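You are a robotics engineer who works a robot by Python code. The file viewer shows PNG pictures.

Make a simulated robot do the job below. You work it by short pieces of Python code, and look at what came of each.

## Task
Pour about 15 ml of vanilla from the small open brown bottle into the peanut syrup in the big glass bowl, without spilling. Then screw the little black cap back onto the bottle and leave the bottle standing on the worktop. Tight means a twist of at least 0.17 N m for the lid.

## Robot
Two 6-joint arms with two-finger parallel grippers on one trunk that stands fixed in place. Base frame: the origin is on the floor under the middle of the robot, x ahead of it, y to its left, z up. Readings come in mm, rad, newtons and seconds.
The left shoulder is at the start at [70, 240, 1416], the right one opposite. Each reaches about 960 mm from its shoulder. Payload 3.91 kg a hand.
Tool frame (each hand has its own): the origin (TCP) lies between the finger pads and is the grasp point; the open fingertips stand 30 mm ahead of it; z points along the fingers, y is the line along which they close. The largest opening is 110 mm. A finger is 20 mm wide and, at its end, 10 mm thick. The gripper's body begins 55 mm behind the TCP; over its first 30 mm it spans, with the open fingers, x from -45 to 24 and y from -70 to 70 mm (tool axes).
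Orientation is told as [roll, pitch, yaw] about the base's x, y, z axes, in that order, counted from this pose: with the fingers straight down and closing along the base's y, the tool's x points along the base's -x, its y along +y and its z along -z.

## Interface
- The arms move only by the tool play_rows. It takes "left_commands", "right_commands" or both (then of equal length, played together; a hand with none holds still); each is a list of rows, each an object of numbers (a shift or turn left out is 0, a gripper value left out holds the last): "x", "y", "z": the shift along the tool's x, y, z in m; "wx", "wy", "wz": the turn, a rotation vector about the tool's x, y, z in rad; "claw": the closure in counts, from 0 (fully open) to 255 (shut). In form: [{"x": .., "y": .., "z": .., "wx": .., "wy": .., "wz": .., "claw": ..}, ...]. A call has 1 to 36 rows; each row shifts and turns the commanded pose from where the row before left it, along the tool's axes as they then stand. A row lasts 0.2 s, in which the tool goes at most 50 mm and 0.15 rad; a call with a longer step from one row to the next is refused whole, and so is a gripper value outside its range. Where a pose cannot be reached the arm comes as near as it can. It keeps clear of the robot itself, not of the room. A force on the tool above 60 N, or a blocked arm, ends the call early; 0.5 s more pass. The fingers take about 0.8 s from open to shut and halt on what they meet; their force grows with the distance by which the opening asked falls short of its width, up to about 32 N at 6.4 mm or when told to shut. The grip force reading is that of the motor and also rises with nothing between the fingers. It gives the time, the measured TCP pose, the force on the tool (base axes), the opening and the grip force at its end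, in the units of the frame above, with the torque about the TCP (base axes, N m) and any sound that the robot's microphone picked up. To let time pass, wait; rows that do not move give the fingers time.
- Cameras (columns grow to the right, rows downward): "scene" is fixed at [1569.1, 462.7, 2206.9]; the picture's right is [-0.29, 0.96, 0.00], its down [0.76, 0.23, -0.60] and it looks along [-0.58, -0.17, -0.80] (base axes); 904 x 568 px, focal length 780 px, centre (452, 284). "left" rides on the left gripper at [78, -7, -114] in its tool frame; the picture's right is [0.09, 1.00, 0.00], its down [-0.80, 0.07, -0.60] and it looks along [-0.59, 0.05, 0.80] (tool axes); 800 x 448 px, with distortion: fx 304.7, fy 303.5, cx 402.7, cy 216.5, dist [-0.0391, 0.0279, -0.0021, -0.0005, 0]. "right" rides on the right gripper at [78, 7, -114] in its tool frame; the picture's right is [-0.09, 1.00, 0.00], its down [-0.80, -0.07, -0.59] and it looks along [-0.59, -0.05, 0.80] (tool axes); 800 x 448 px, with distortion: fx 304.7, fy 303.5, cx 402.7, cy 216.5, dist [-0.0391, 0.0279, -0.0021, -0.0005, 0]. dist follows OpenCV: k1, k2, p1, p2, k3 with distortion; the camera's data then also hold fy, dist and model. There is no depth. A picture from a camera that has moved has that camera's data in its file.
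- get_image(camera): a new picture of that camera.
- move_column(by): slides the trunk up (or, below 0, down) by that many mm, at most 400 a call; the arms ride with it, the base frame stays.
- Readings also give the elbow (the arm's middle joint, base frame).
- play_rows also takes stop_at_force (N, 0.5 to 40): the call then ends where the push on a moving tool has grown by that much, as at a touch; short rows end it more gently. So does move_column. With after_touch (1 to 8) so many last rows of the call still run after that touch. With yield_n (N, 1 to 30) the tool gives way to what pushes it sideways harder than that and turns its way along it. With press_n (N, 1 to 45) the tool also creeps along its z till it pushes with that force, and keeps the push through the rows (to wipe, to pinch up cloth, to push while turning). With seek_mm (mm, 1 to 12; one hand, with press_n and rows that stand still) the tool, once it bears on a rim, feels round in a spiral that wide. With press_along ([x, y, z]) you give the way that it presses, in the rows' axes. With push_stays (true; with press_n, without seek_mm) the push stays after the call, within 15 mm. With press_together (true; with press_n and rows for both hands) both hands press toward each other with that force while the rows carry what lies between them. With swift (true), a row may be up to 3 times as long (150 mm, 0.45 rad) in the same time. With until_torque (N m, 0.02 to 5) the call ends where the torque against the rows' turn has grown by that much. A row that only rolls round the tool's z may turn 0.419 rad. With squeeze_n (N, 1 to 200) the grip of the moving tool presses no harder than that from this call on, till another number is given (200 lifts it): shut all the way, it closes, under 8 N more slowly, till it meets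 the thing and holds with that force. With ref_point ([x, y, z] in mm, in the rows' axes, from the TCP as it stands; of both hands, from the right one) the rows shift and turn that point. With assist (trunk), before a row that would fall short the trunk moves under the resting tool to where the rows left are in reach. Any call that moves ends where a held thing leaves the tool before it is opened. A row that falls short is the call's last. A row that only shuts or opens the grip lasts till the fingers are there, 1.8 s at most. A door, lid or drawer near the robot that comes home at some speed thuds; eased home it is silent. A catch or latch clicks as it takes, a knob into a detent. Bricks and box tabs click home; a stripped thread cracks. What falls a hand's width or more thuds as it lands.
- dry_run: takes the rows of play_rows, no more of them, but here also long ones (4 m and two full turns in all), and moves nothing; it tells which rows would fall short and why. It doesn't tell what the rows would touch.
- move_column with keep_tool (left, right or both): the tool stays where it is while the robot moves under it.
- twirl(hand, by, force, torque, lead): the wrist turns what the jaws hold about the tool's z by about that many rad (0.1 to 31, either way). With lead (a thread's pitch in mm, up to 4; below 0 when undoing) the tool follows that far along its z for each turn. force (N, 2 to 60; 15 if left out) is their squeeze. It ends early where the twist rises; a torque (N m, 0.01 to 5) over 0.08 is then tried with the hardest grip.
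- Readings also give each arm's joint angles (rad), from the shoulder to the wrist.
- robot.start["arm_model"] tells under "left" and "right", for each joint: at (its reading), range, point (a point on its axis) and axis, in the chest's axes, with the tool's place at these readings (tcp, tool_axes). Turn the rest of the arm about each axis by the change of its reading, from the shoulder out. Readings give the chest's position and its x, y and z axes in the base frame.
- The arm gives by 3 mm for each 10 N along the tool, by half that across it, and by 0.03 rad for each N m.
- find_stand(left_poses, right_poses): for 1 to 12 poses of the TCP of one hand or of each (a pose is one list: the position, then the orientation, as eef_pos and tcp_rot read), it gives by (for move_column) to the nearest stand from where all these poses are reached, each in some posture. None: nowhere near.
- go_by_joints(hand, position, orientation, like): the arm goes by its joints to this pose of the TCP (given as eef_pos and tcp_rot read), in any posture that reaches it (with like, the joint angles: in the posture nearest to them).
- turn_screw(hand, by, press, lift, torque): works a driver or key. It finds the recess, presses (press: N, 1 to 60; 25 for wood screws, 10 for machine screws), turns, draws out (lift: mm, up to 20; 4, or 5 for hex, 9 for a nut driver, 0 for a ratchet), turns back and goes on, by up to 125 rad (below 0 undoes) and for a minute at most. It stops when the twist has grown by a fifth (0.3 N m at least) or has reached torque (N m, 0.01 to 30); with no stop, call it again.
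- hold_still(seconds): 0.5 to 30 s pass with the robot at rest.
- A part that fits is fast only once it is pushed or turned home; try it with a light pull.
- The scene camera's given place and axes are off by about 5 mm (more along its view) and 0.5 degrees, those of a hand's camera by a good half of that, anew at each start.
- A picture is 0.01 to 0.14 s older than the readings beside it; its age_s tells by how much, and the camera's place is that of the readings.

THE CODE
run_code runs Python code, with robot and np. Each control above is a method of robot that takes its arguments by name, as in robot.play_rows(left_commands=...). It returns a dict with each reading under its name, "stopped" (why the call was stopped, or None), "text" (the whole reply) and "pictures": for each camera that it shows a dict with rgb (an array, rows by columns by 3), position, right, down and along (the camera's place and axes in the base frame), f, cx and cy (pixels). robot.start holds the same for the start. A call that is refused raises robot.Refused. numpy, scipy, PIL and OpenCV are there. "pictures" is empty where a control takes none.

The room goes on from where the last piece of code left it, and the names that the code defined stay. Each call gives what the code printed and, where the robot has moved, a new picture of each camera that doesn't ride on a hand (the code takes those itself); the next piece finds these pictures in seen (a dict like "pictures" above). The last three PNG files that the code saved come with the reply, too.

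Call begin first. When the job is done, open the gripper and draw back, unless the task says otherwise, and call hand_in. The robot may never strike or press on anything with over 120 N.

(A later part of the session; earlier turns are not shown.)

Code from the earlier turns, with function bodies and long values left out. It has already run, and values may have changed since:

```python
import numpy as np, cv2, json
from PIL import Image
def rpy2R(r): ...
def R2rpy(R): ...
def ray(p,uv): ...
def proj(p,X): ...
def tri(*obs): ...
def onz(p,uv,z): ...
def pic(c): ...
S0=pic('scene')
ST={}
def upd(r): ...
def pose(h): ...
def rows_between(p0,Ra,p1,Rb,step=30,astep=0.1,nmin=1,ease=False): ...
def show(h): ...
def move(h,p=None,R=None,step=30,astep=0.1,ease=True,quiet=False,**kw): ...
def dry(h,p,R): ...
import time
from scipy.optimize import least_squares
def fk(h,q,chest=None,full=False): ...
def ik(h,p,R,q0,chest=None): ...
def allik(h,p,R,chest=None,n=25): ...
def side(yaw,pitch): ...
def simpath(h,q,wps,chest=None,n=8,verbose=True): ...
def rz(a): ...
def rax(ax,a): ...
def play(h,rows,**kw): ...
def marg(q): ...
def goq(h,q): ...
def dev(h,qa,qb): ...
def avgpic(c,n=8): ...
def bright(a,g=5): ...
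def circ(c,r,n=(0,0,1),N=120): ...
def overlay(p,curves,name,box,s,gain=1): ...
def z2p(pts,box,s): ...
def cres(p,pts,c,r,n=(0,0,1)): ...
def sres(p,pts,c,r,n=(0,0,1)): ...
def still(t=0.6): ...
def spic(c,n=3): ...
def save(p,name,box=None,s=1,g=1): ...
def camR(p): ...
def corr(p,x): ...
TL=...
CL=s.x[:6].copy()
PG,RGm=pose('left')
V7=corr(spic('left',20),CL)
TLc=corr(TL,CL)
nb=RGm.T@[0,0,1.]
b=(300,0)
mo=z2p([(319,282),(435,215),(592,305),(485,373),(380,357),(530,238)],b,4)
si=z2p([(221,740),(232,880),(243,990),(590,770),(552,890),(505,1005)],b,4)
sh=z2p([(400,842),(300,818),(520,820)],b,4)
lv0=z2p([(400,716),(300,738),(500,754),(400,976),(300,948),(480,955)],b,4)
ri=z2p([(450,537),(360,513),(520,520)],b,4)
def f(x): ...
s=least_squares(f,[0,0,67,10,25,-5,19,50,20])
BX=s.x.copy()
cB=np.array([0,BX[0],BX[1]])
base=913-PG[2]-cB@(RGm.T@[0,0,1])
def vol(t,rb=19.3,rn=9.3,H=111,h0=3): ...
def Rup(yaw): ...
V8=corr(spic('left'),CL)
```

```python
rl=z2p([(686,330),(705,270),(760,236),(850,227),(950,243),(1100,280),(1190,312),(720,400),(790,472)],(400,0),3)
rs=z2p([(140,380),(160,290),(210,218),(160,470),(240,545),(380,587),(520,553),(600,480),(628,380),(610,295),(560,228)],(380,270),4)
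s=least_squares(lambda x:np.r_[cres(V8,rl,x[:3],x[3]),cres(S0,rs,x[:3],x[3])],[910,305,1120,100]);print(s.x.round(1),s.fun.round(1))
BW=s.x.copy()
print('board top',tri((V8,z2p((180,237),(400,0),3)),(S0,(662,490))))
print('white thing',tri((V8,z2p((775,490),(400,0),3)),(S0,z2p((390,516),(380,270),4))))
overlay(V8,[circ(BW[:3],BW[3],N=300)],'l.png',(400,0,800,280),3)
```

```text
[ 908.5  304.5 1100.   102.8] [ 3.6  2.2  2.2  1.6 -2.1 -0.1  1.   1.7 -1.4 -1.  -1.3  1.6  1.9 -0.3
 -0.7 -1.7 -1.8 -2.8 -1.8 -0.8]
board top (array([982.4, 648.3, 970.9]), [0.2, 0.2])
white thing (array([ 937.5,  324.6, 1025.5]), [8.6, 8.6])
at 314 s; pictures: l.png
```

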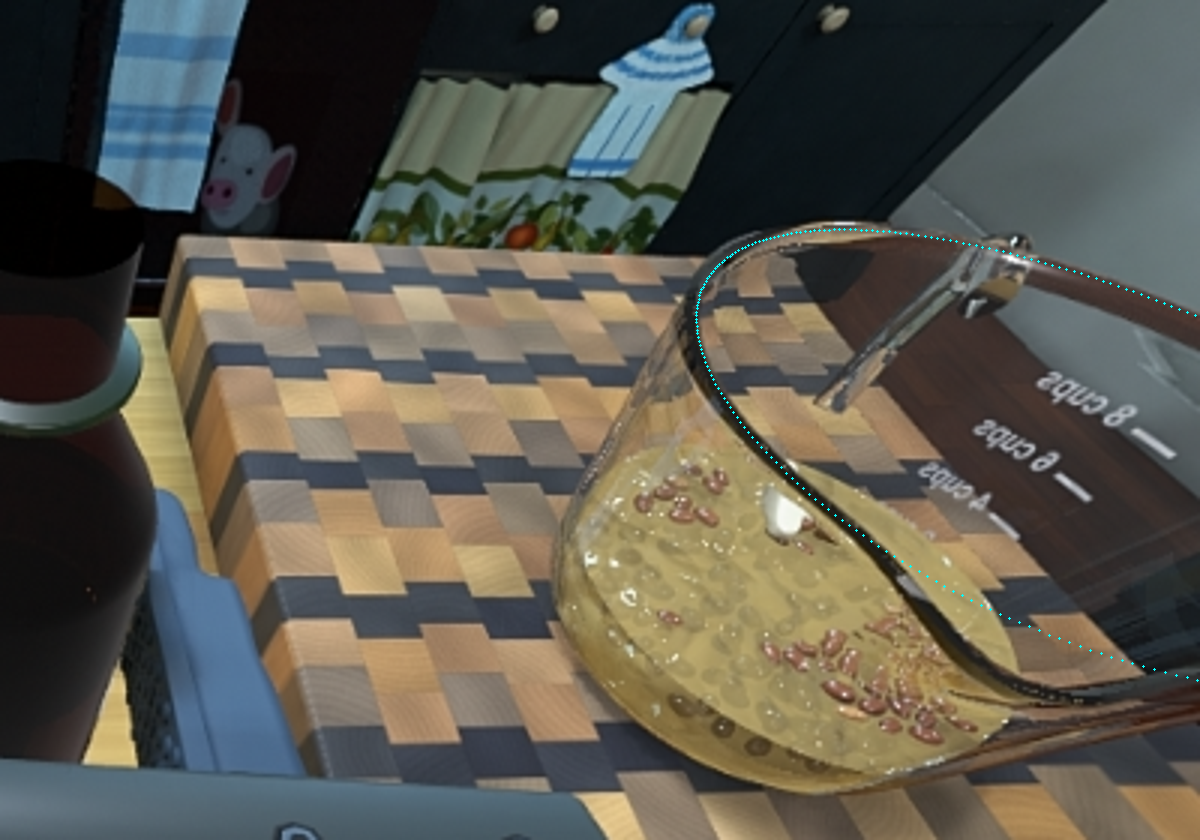

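```python
MOUTH=cB+nb*BX[2];BASE=cB+nb*(-44)
hb=[np.array([x,y,z]) for x in np.linspace(-45,24,6) for y in np.linspace(-70,70,11) for z in(-55,-70,-85,-110)]
hb+=[np.array([x,y,z]) for x in(-10,10) for y in(-36,36) for z in np.linspace(-55,30,8)]
hb+=[np.array([50*np.cos(a),50*np.sin(a),z]) for a in np.linspace(0,6.28,12) for z in np.linspace(-110,-230,5)]
hb+=[np.array([x,y,z]) for x in(55,105) for y in(-35,25) for z in(-90,-140)]
hb=np.vstack(hb+[circ(cB+nb*h,21,nb,12) for h in(-44,-20,0,25)]+[circ(MOUTH,11,nb,12)])
rim=np.vstack([circ(BW[:3],BW[3]+2,N=200),np.linspace([810,288,1100],[778,283,1100],6),np.linspace([1010,325,1100],[1070,340,1100],6)])
from scipy.spatial import cKDTree
rt=cKDTree(rim)
def pourpose(t,psi,phi,lip):
    R=rax(rz(phi)@[0,1,0],t)@Rup(psi)
    m=np.array(lip,float)+[0,0,np.interp(t,[0,40,75,120],[105,70,10,10])]
    return m-R@MOUTH,R
for psi,phi in ((32,-58),(32,-28),(32,-15),(25,-30),(38,-15)):
  for lz in (1135,1150):
    q=np.array([0.87,-0.05,0,1.03,2.33,0.92,0.79]);out=[]
    for t in (0,20,40,60,75,85,95):
        P,R=pourpose(t,psi,phi,[895,297,lz]);q,e=ik('left',P,R,q)
        out.append((t,round(e,1),round(marg(q),2),round(q[5],1).item(),int(rt.query(P+hb@R.T)[0].min())))
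    print(psi,phi,lz,[tuple(float(v) for v in o) for o in out])
```

```text
32 -58 1135 [(0.0, 0.0, 0.34, 0.9, 51.0), (20.0, 0.0, 0.34, 0.9, 20.0), (40.0, 0.0, 0.34, 0.9, 7.0), (60.0, 0.0, 0.34, 0.9, 2.0), (75.0, 0.0, 0.34, 0.9, 1.0), (85.0, 0.0, 0.34, 0.9, 0.0), (95.0, 0.0, 0.34, 0.9, 6.0)]
32 -58 1150 [(0.0, 0.0, 0.34, 0.9, 66.0), (20.0, 0.0, 0.34, 0.9, 33.0), (40.0, 0.0, 0.34, 1.0, 12.0), (60.0, 0.0, 0.34, 0.9, 1.0), (75.0, 0.0, 0.34, 0.9, 3.0), (85.0, 0.0, 0.34, 0.9, 1.0), (95.0, 0.0, 0.34, 0.9, 5.0)]
32 -28 1135 [(0.0, 0.0, 0.34, 0.9, 51.0), (20.0, 0.0, 0.34, 1.1, 30.0), (40.0, 0.0, 0.33, 1.3, 23.0), (60.0, 0.0, 0.31, 1.4, 7.0), (75.0, 0.0, 0.31, 1.4, 2.0), (85.0, 0.0, 0.19, 1.5, 7.0), (95.0, 9.3, 0.07, 1.5, 12.0)]
32 -28 1150 [(0.0, 0.0, 0.34, 0.9, 66.0), (20.0, 0.0, 0.34, 1.1, 45.0), (40.0, 0.0, 0.33, 1.3, 37.0), (60.0, 0.0, 0.31, 1.4, 17.0), (75.0, 0.0, 0.31, 1.5, 12.0), (85.0, 0.0, 0.29, 1.5, 18.0), (95.0, 6.9, 0.07, 1.5, 26.0)]
32 -15 1135 [(0.0, 0.0, 0.34, 0.9, 51.0), (20.0, 0.0, 0.34, 1.1, 39.0), (40.0, 0.0, 0.33, 1.4, 24.0), (60.0, 0.0, 0.33, 1.5, 4.0), (75.0, 4.4, 0.07, 1.5, 7.0), (85.0, 18.7, 0.07, 1.6, 12.0), (95.0, 33.9, 0.07, 1.6, 11.0)]
32 -15 1150 [(0.0, 0.0, 0.34, 0.9, 66.0), (20.0, 0.0, 0.34, 1.1, 51.0), (40.0, 0.0, 0.33, 1.4, 37.0), (60.0, 0.0, 0.32, 1.5, 15.0), (75.0, 2.3, 0.07, 1.5, 14.0), (85.0, 16.8, 0.07, 1.6, 16.0), (95.0, 32.0, 0.07, 1.7, 26.0)]
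25 -30 1135 [(0.0, 0.0, 0.36, 0.8, 51.0), (20.0, 0.0, 0.35, 1.0, 34.0), (40.0, 0.0, 0.35, 1.2, 29.0), (60.0, 0.0, 0.33, 1.4, 7.0), (75.0, 0.0, 0.32, 1.4, 4.0), (85.0, 0.0, 0.31, 1.5, 13.0), (95.0, 6.7, 0.07, 1.5, 12.0)]
25 -30 1150 [(0.0, 0.0, 0.34, 0.8, 66.0), (20.0, 0.0, 0.34, 1.1, 48.0), (40.0, 0.0, 0.35, 1.3, 40.0), (60.0, 0.0, 0.33, 1.4, 17.0), (75.0, 0.0, 0.32, 1.5, 12.0), (85.0, 0.0, 0.31, 1.5, 18.0), (95.0, 4.5, 0.07, 1.5, 26.0)]
38 -15 1135 [(0.0, 0.0, 0.32, 0.9, 51.0), (20.0, 0.0, 0.31, 1.2, 35.0), (40.0, 0.0, 0.31, 1.4, 24.0), (60.0, 0.0, 0.31, 1.5, 4.0), (75.0, 7.6, 0.07, 1.5, 7.0), (85.0, 20.2, 0.07, 1.6, 13.0), (95.0, 33.5, 0.07, 1.6, 11.0)]
38 -15 1150 [(0.0, 0.0, 0.32, 0.9, 66.0), (20.0, 0.0, 0.31, 1.2, 50.0), (40.0, 0.0, 0.31, 1.4, 36.0), (60.0, 0.0, 0.31, 1.5, 15.0), (75.0, 5.4, 0.07, 1.5, 13.0), (85.0, 18.0, 0.07, 1.6, 16.0), (95.0, 31.5, 0.07, 1.7, 25.0)]
at 314 s; pictures: none, as the robot has not moved
```

```python
PSI,PHI,LIP=28,-35,[887,303,1165]
q=np.array([0.87,-0.05,0,1.03,2.33,0.92,0.79])
for t in (0,20,40,50,60,70,80,90,95):
    P,R=pourpose(t,PSI,PHI,LIP);q,e=ik('left',P,R,q);print(t,P.round(),round(e,1),q.round(2),int(rt.query(P+hb@R.T)[0].min()))
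P0,Ru=pourpose(0,PSI,PHI,LIP)
simpath('left',np.array(ST['left_joint angles']),[([680,400,1215],Rup(37)),([780,350,1215],Rup(33)),(P0,Ru)])
move('left',[680,400,1215],Rup(37),step=15);move('left',[780,350,1215],Rup(33),step=15);move('left',P0,Ru,step=15)
def weigh(n):
    still(2);w=[upd(robot.hold_still(seconds=30))['left_mean force'][2] for i in range(n)]
    print(w,round(np.mean(w),4),'+-',round(0.03/np.sqrt(n),4));return w
t0=time.time();W0=weigh(12);print(time.time()-t0)
U0=spic('left',20);save(U0,'l.png');save(U0,'b.png',(300,0,520,280),4,4)
```

```text
0 [ 885.  302. 1205.] 0.0 [ 0.83 -0.04  0.    1.12  2.48  0.88  0.62] 81
20 [ 867.  314. 1192.] 0.0 [ 0.85 -0.04  0.    1.11  2.46  1.08  0.33] 58
40 [ 851.  325. 1186.] 0.0 [ 0.89 -0.05  0.    1.06  2.36  1.25  0.09] 48
50 [ 845.  330. 1177.] 0.0 [ 0.91 -0.06  0.    1.    2.3   1.31 -0.01] 35
60 [ 840.  334. 1169.] 0.0 [ 0.93 -0.07  0.    0.93  2.22  1.36 -0.1 ] 28
70 [ 836.  336. 1162.] 0.0 [ 0.96 -0.08  0.    0.84  2.14  1.4  -0.18] 27
80 [ 834.  338. 1165.] 0.0 [ 1.   -0.09  0.    0.74  2.06  1.44 -0.26] 22
90 [ 833.  338. 1176.] 0.0 [ 1.06 -0.1   0.    0.63  1.98  1.49 -0.35] 32
95 [ 833.  338. 1182.] 0.0 [ 1.09 -0.1   0.    0.57  1.94  1.51 -0.38] 36
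[ 680.  400. 1215.] [0.43 0.17 0.   1.87 2.64 1.26 0.54] err 0.0 jump 0.04 elbow [ 255.  307. 1055.]
[ 780.  350. 1215.] [0.61 0.03 0.   1.56 2.56 1.09 0.53] err 0.0 jump 0.04 elbow [ 322.  252. 1092.]
[ 885.  302. 1205.] [ 0.83 -0.04  0.    1.12  2.48  0.88  0.62] err 0.0 jump 0.06 elbow [ 386.  224. 1154.]
left t 316.8 pos [680.7, 400.3, 1213.7] rot [-0.011, 1.226, -2.508] F [-0.2, 0.5, -1.4] T [0.0, -0.04, 0.02] w 41.6 gf 19.0 q [0.419, 0.166, 0.0, 1.892, 2.639, 1.262, 0.534] stop None
left t 319.9 pos [779.6, 348.4, 1216.5] rot [-0.018, 1.225, -2.584] F [0.1, 0.7, -1.3] T [0.02, -0.02, 0.01] w 41.6 gf 18.4 q [0.606, 0.028, 0.0, 1.588, 2.56, 1.11, 0.513] stop None
left t 322.2 pos [884.7, 304.0, 1204.8] rot [-0.008, 1.23, -2.658] F [-0.8, 1.2, -1.1] T [0.0, -0.04, 0.02] w 41.6 gf 19.3 q [0.813, -0.037, 0.0, 1.161, 2.484, 0.89, 0.613] stop None
[-1.16, -1.23, -1.22, -1.23, -1.2, -1.2, -1.21, -1.16, -1.2, -1.23, -1.19, -1.24] -1.2058 +- 0.0087
484.8792562484741
at 685 s; pictures: scene, l.png, b.png
```

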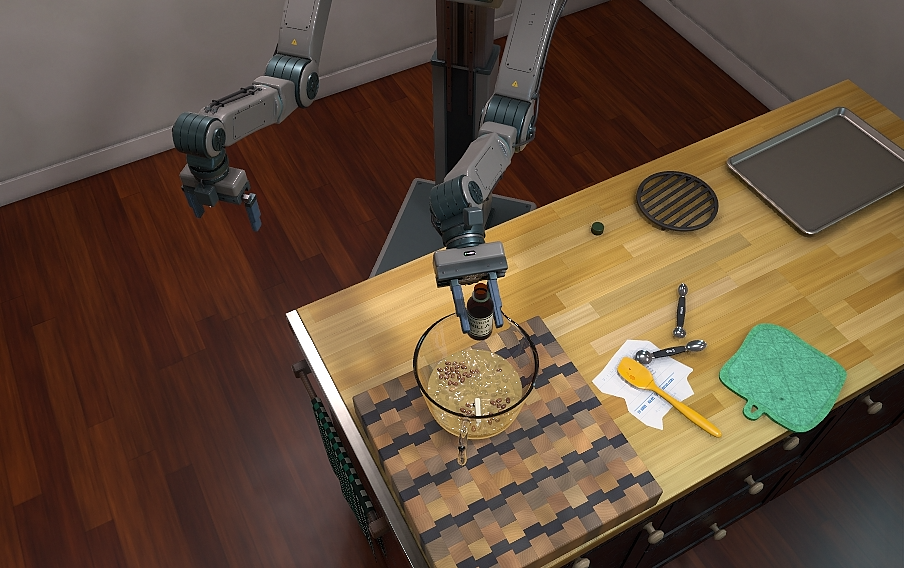

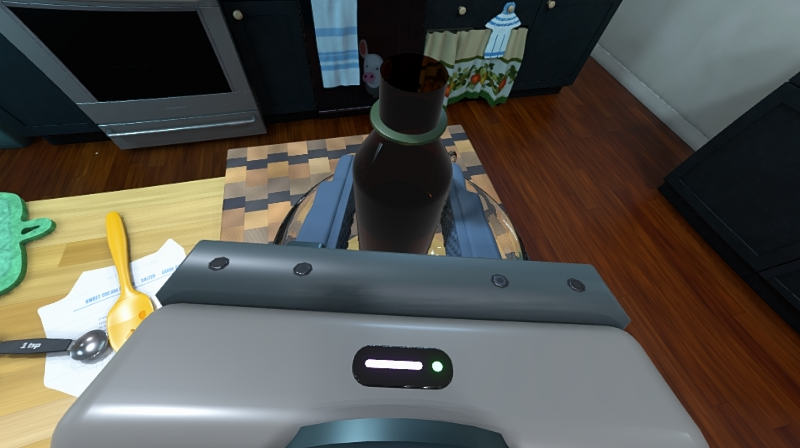

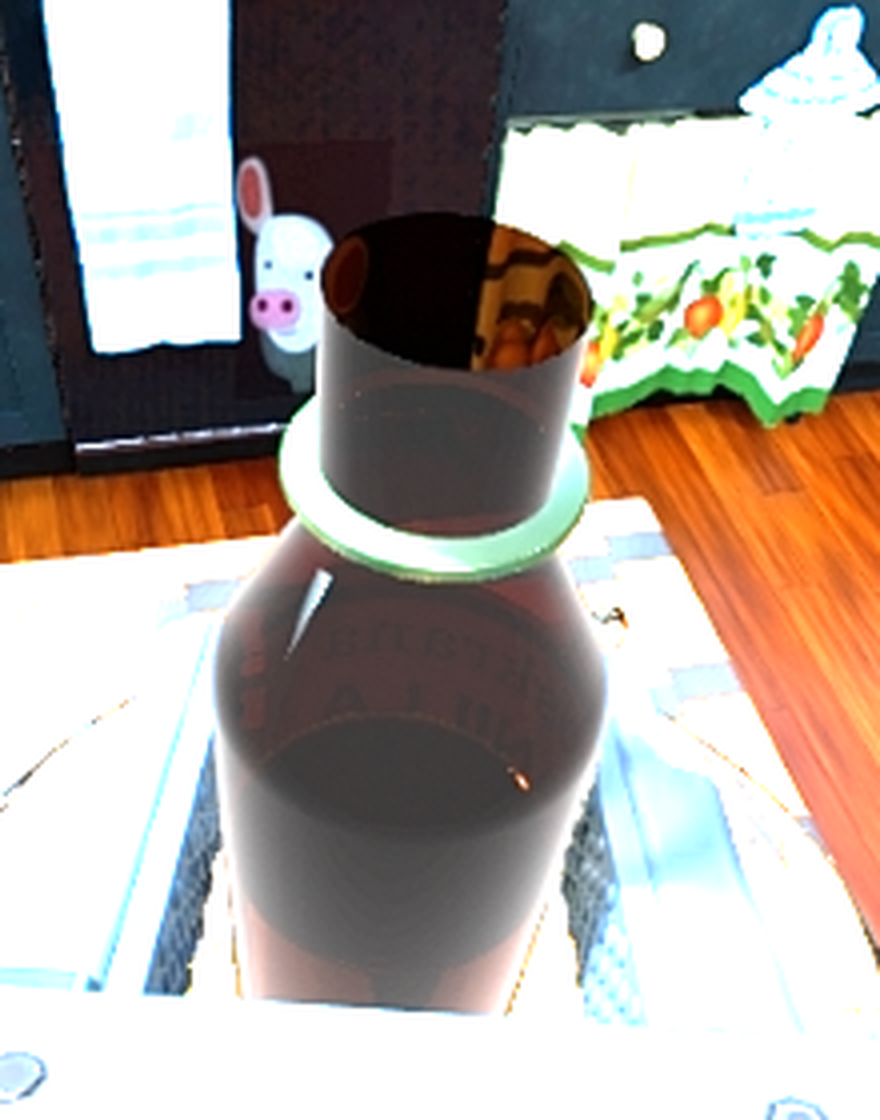

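```python
TC=[0.]
def tilt_now():
    P,R=pose('left');return round(float(np.degrees(np.arccos((R@nb)[2]))),2)
def tilt_rows(t0,t1,step):
    n=max(1,int(np.ceil(abs(t1-t0)/step-1e-6)));ts=np.linspace(t0,t1,n+1);rows=[]
    for a,b in zip(ts[:-1],ts[1:]):
        rows+=rows_between(*pourpose(a,PSI,PHI,LIP),*pourpose(b,PSI,PHI,LIP),45,.145)
    return rows
def tilt(t,step=3):
    r=play('left',tilt_rows(TC[0],t,step));TC[0]=t
    P,R=pose('left');print('t',ST['clock'],'cmd',t,'tilt',tilt_now(),'mouth',(P+R@MOUTH).round(1),'F',ST['left_ft_force']);return r
tilt(55);a=spic('left',4);save(a,'a.png',(250,0,650,280),3,2.5)
tilt(70,1.5);a=spic('left',4);save(a,'b.png',(250,0,650,280),3,2.5);save(a,'l.png')
```

```text
t 689.1 cmd 55 tilt 55.21 mouth [ 886.1  304.  1208.7] F [-0.3, 0.2, -1.8]
t 691.9 cmd 70 tilt 69.87 mouth [ 886.3  304.8 1183.7] F [0.6, 0.3, -1.9]
at 693 s; pictures: scene, a.png, b.png, l.png
```

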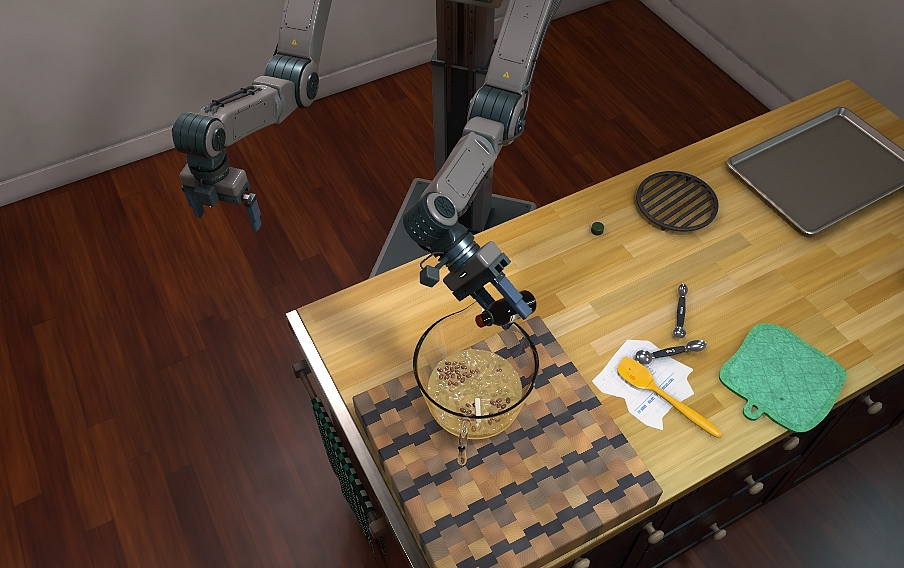

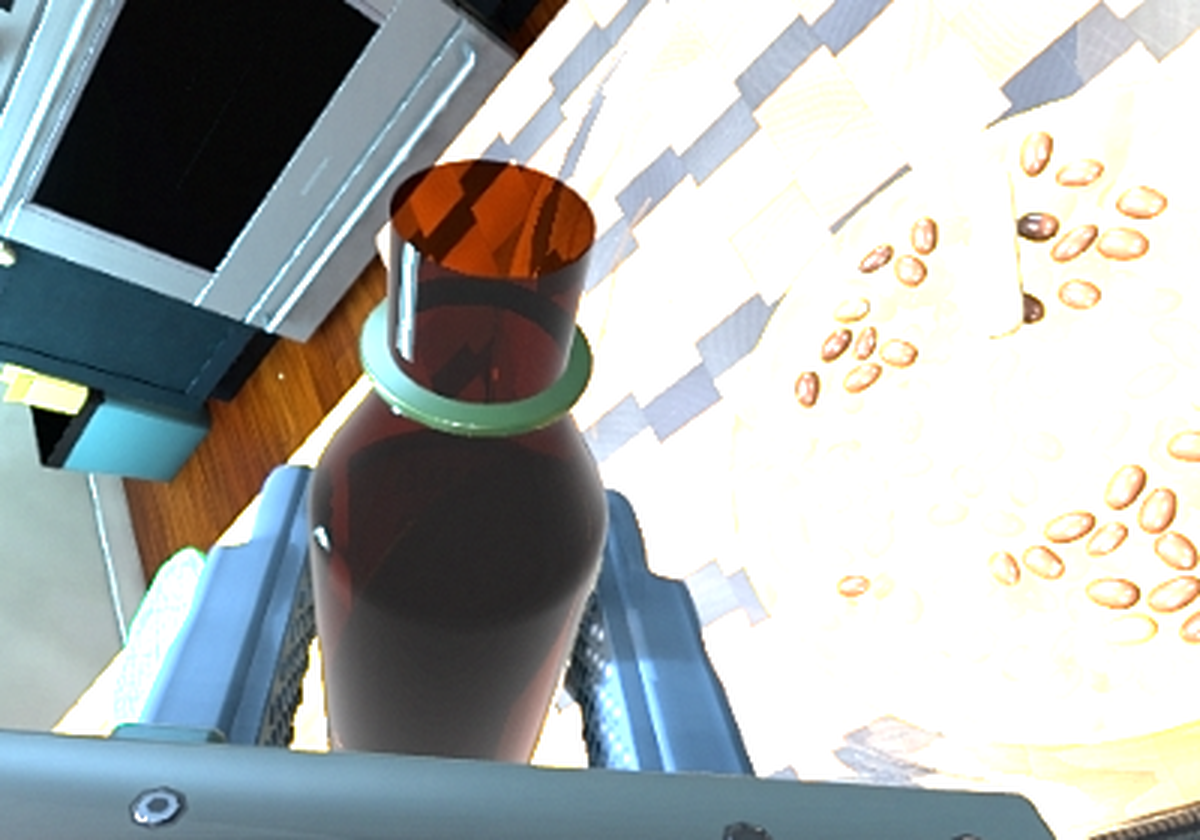

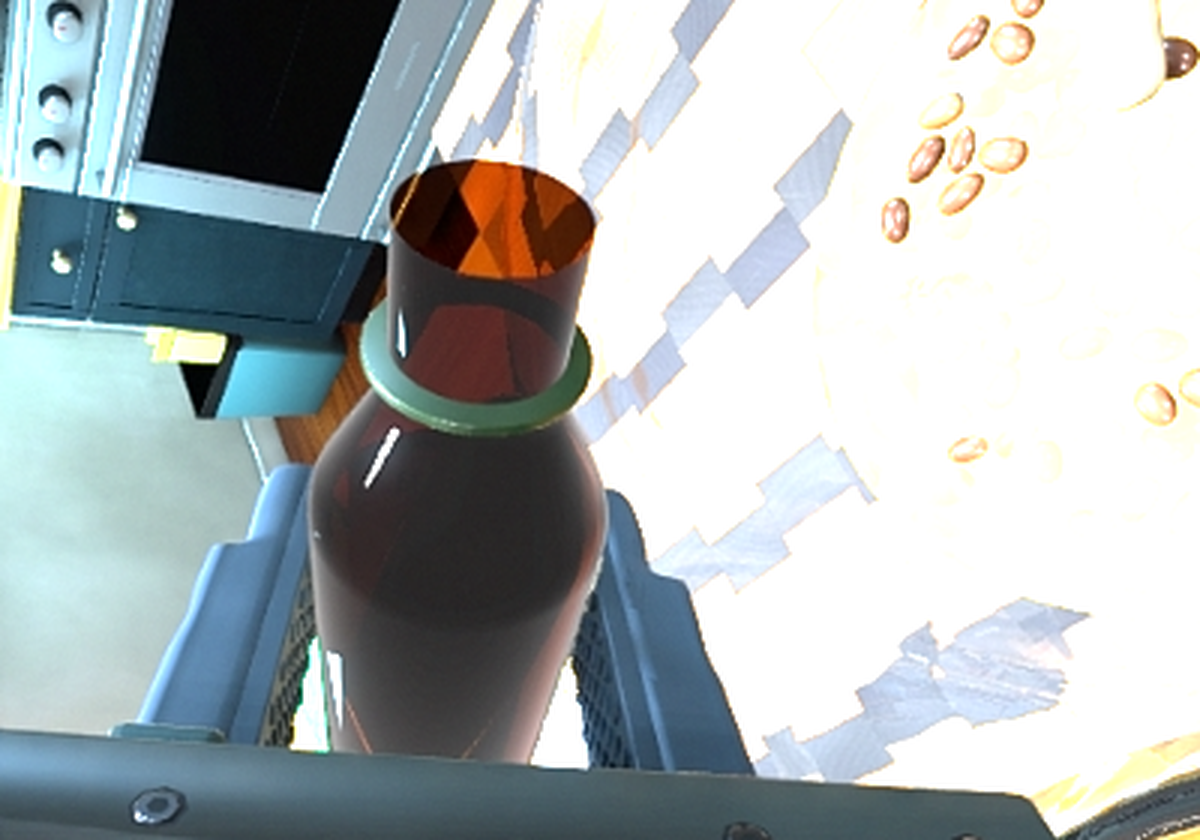

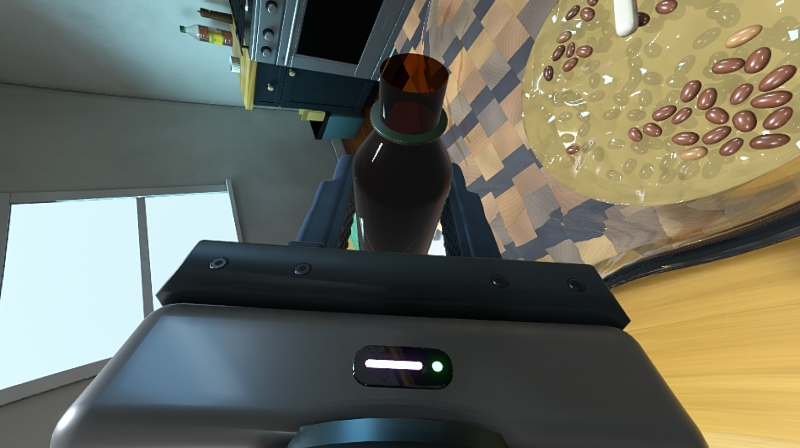

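```python
def sheet(ims,name,box=(340,0,720,170),s=1.6,cols=2,g=1.3):
    T=[]
    for lab,p in ims:
        a=np.array(Image.fromarray(bright(p['rgb'],g)).crop(box).resize((int((box[2]-box[0])*s),int((box[3]-box[1])*s)),Image.LANCZOS))
        cv2.putText(a,str(lab),(5,20),0,.7,(255,255,255),2);T.append(a)
    while len(T)%cols: T.append(T[0]*0)
    Image.fromarray(np.vstack([np.hstack(T[i:i+cols]) for i in range(0,len(T),cols)])).save(name)
ims=[]
for t in (72,73.5):
    tilt(t,.7);ims.append((t,pic('left')));still(1);ims.append((t,pic('left')))
sheet(ims,'a.png');save(ims[-1][1],'b.png',(340,30,480,200),5,4)
```

```text
t 693.6 cmd 72 tilt 72.03 mouth [ 885.1  304.5 1179.9] F [0.3, 0.1, -0.6]
t 695.5 cmd 73.5 tilt 73.47 mouth [ 887.3  306.  1175. ] F [-0.2, 0.5, -1.0]
at 697 s; pictures: scene, a.png, b.png
```

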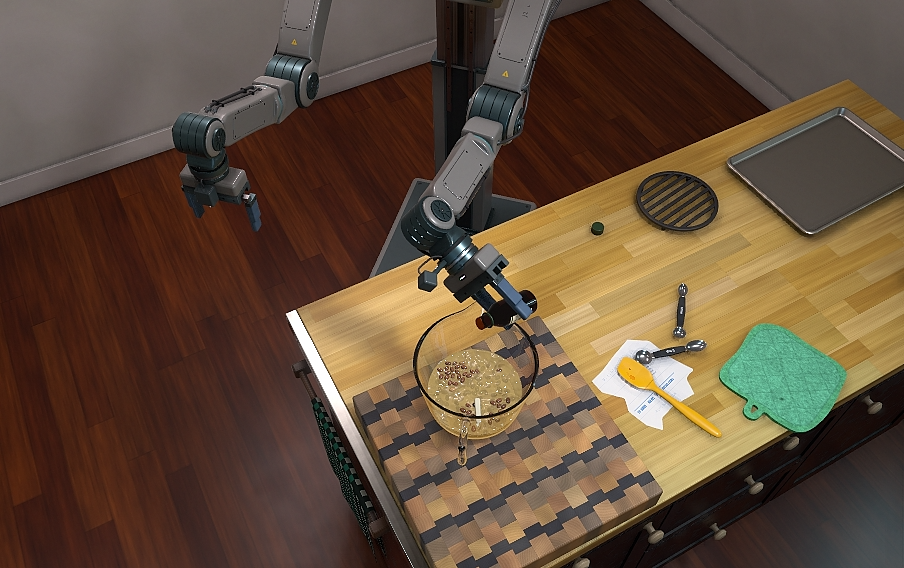

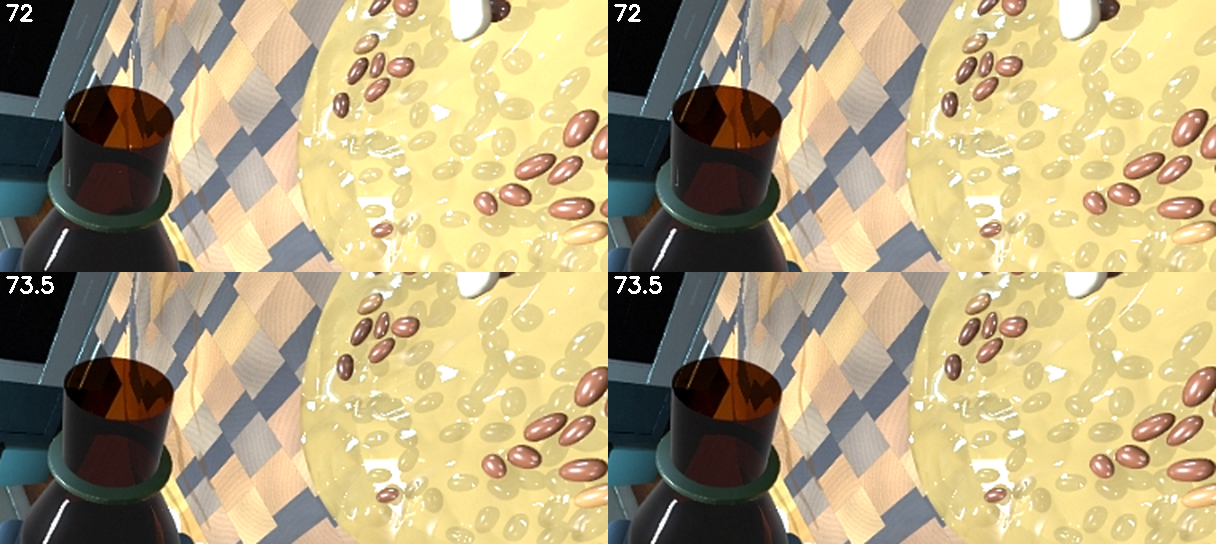

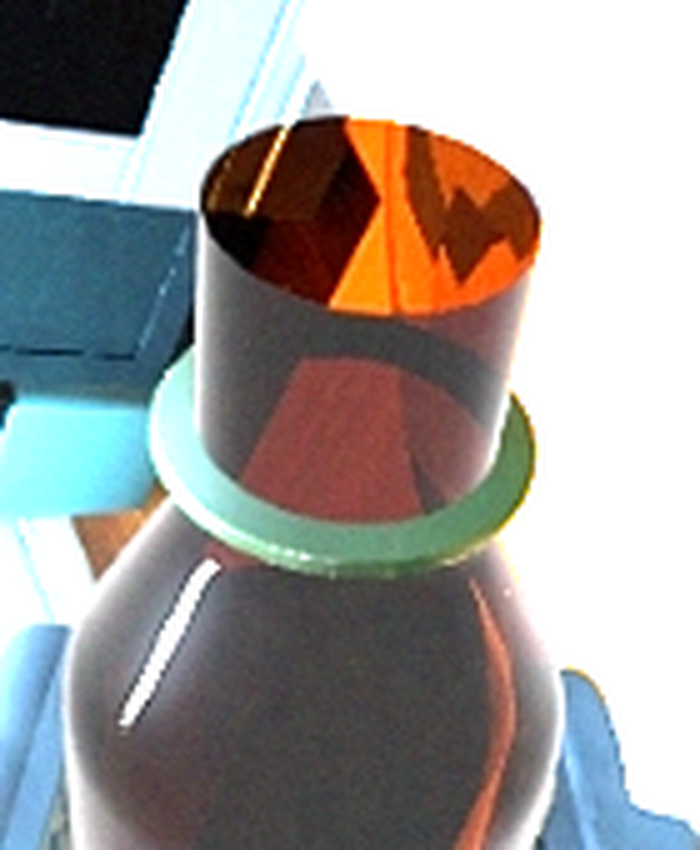

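```python
ims=[]
for t in (75,76,77):
    tilt(t,.5);ims.append((t,pic('left')));still(1);ims.append((t,pic('left')))
sheet(ims,'a.png');save(avgpic('left',5),'b.png',(340,30,480,200),5,4)
```

```text
t 697.8 cmd 75 tilt 74.61 mouth [ 887.   305.6 1174.4] F [0.1, -0.1, -2.2]
t 700.0 cmd 76 tilt 76.03 mouth [ 887.1  305.5 1173.1] F [0.4, 0.0, -0.9]
t 702.4 cmd 77 tilt 77.11 mouth [ 885.8  305.  1174. ] F [0.6, -0.2, -1.4]
at 704 s; pictures: scene, a.png, b.png
```

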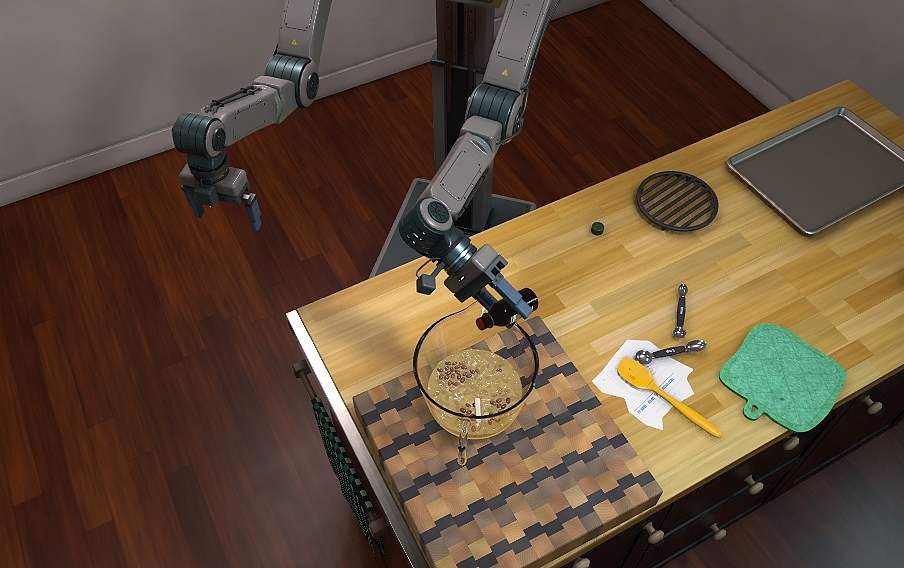

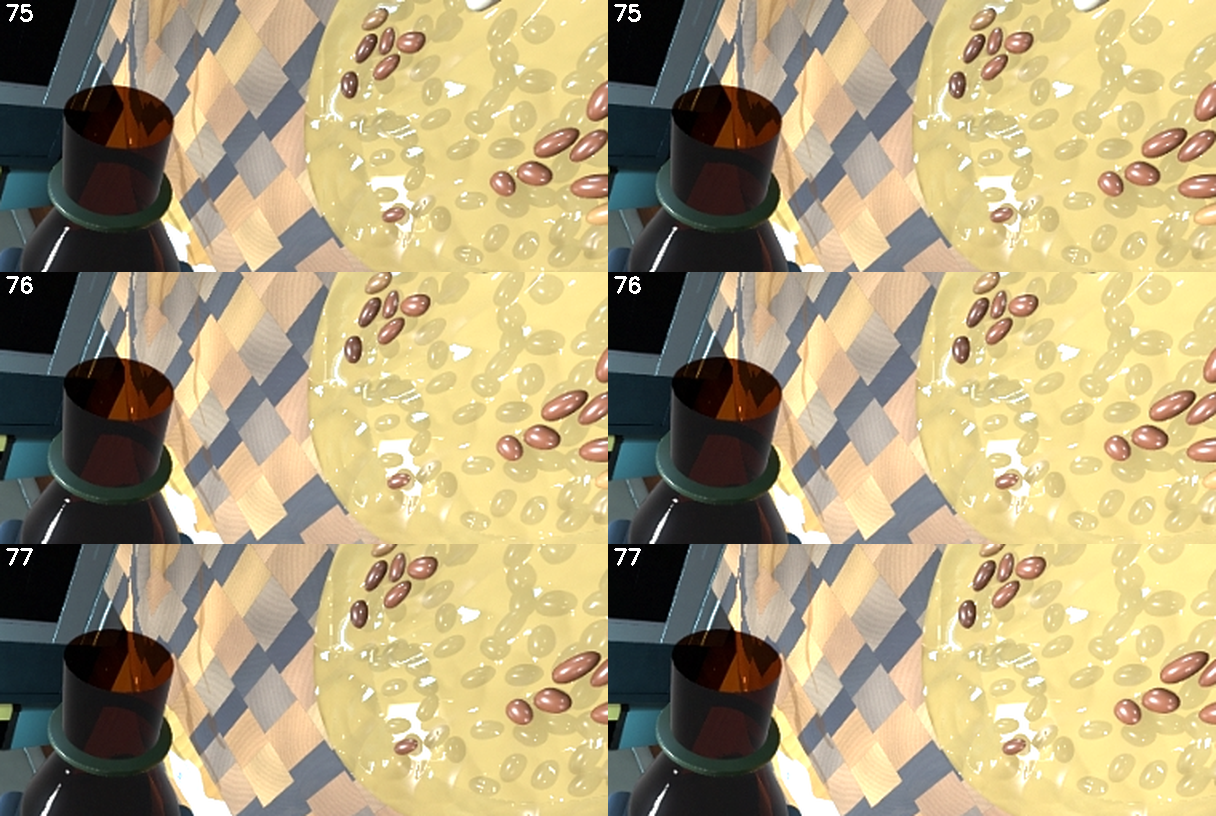

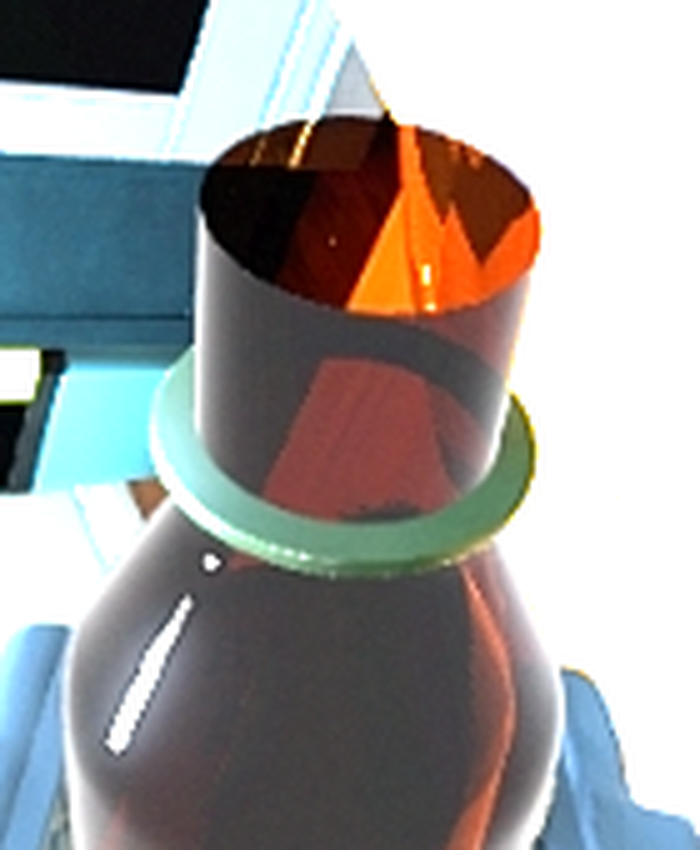

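```python
ims=[]
for t in (78,79,80):
    tilt(t,.5);ims.append((t,pic('left')));still(1);ims.append((t,pic('left')))
sheet(ims,'a.png');save(avgpic('left',5),'b.png',(340,30,480,200),5,4)
```

```text
t 704.7 cmd 78 tilt 77.93 mouth [ 886.6  304.4 1174.6] F [-0.1, 0.3, -0.9]
t 707.0 cmd 79 tilt 78.91 mouth [ 887.3  305.  1173.4] F [0.1, 0.3, -1.1]
t 709.2 cmd 80 tilt 79.96 mouth [ 885.8  304.4 1173.6] F [-0.6, 0.4, -1.4]
at 711 s; pictures: scene, a.png, b.png
```

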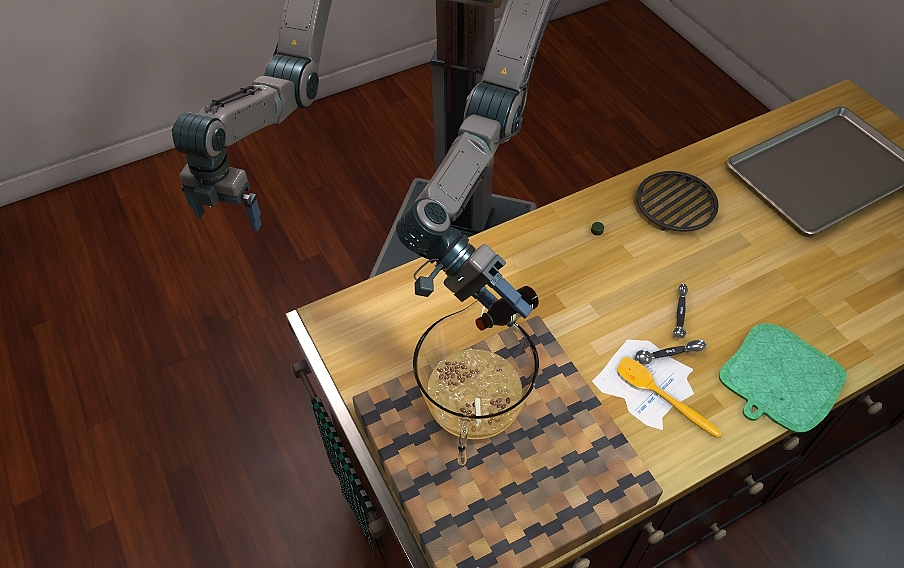

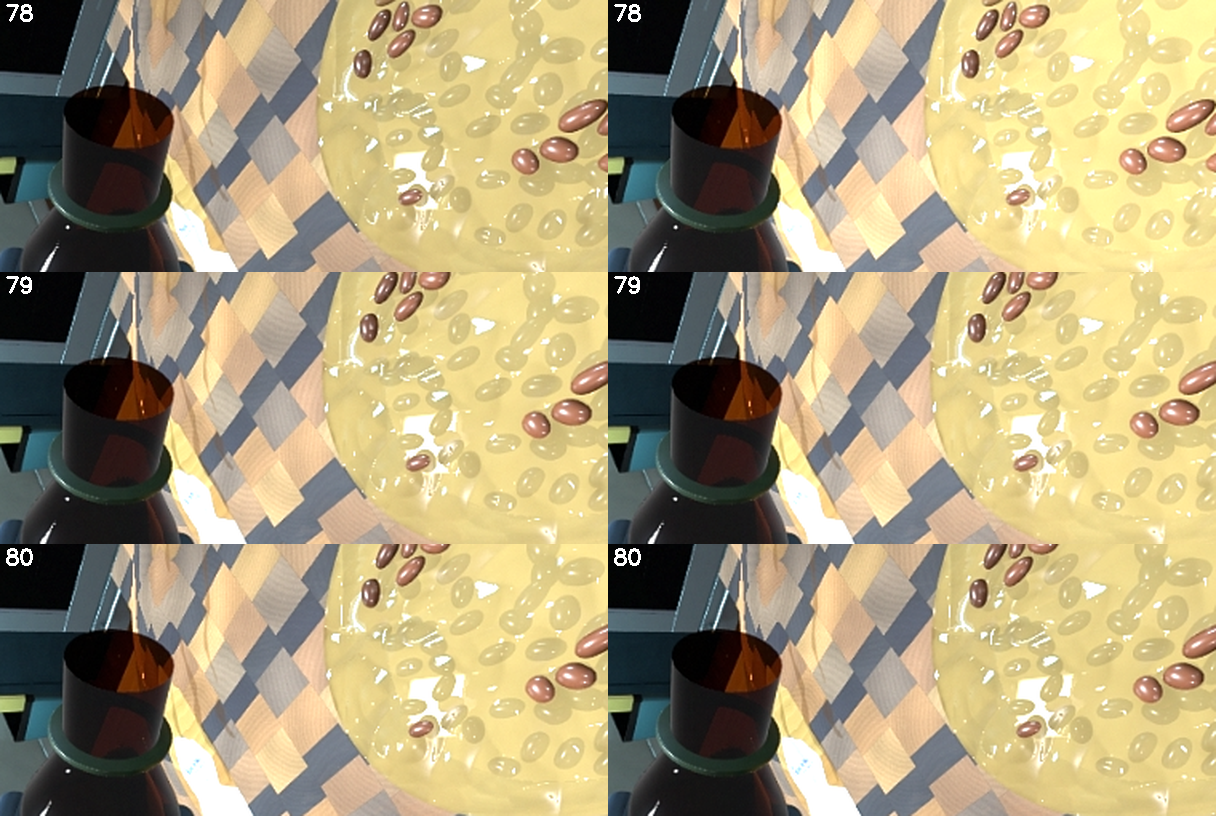

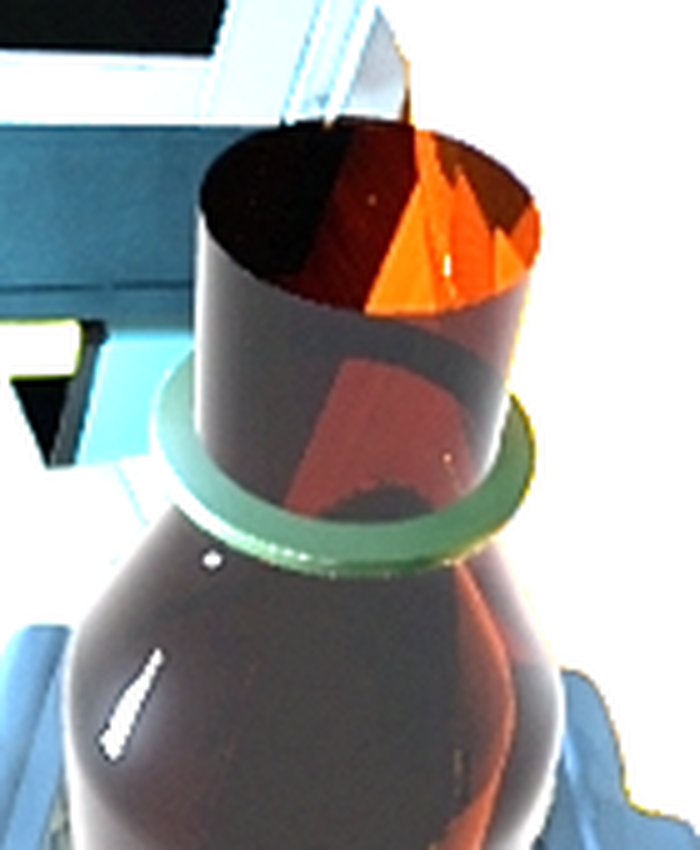

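```python
ims=[]
for t in (81,82,83):
    tilt(t,.5);ims.append((t,pic('left')));still(1);ims.append((t,pic('left')))
sheet(ims,'a.png');save(avgpic('left',3),'b.png',(340,30,480,200),5,4)
```

```text
t 711.5 cmd 81 tilt 81.17 mouth [ 885.6  305.2 1173.2] F [0.1, 0.0, -2.3]
t 713.7 cmd 82 tilt 82.1 mouth [ 886.2  305.6 1172. ] F [-0.4, -0.4, -1.4]
t 715.9 cmd 83 tilt 83.0 mouth [ 886.   305.8 1173.6] F [-0.3, -0.5, -1.2]
at 717 s; pictures: scene, a.png, b.png
```

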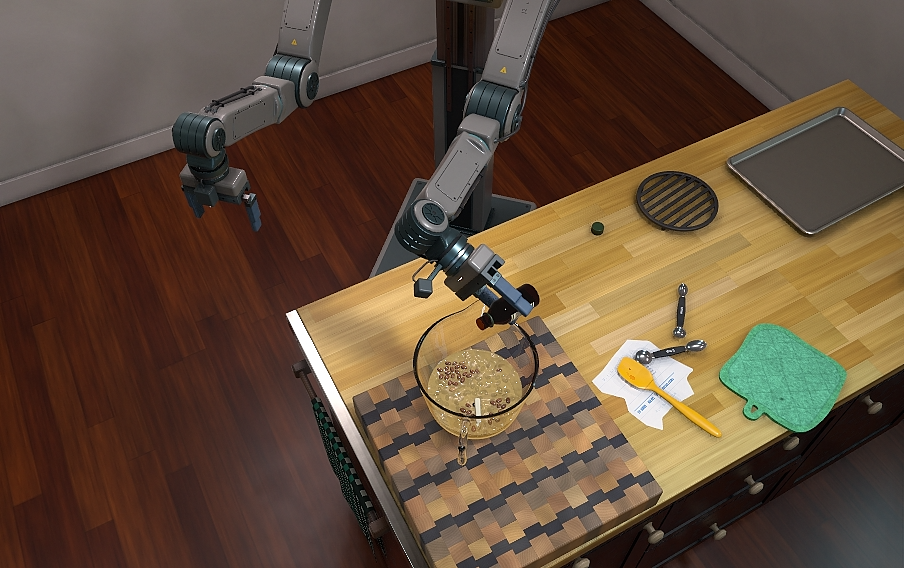

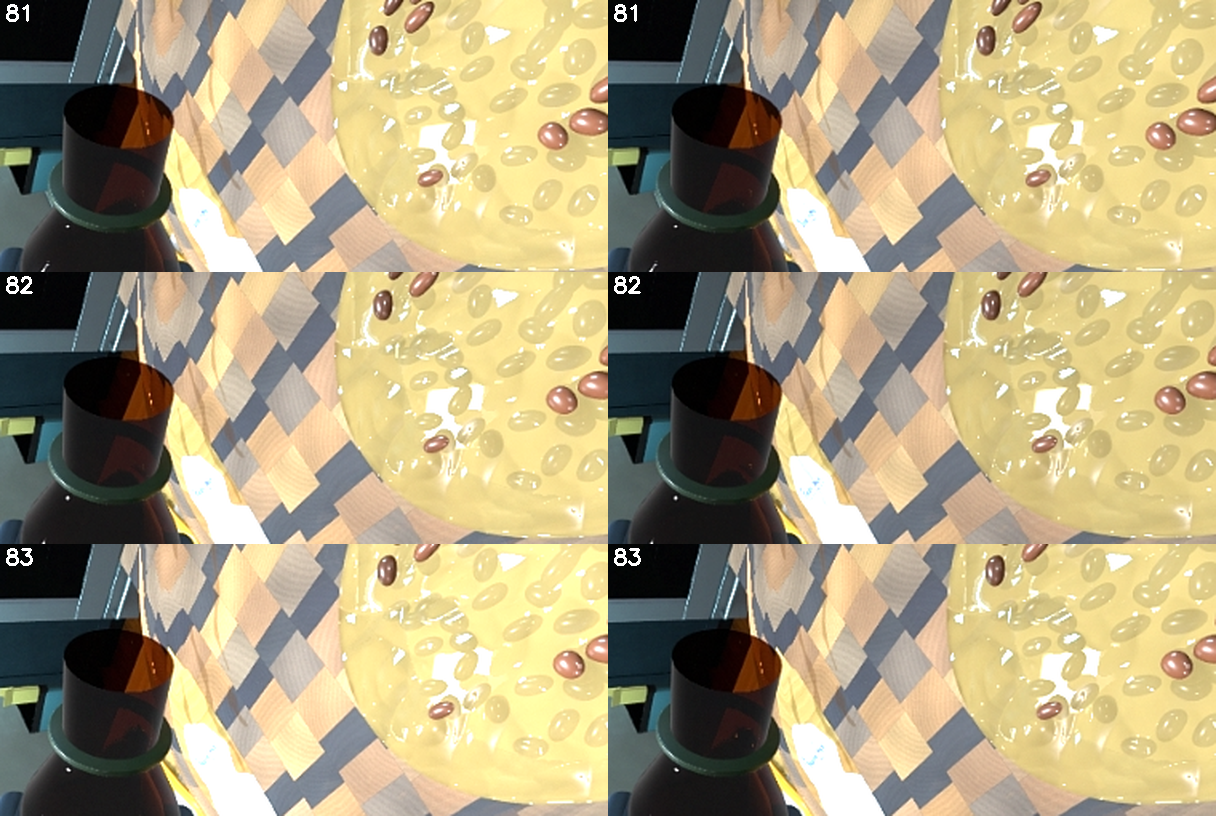

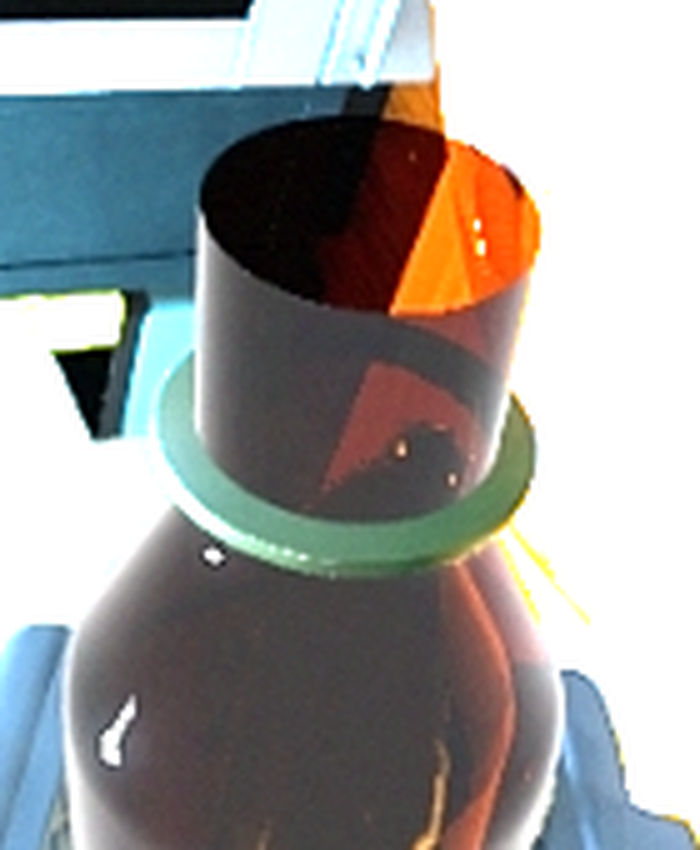

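```python
ims=[]
for t in (84,85):
    tilt(t,.5);ims.append((t,pic('left')));still(1);ims.append((t,pic('left')))
sheet(ims,'a.png');save(avgpic('left',3),'b.png',(340,30,480,200),5,4)
```

```text
t 718.0 cmd 84 tilt 84.07 mouth [ 886.9  305.4 1174.4] F [-0.3, -0.3, -1.5]
t 720.3 cmd 85 tilt 84.98 mouth [ 886.6  305.  1174.2] F [-0.1, -0.6, -1.3]
at 722 s; pictures: scene, a.png, b.png
```

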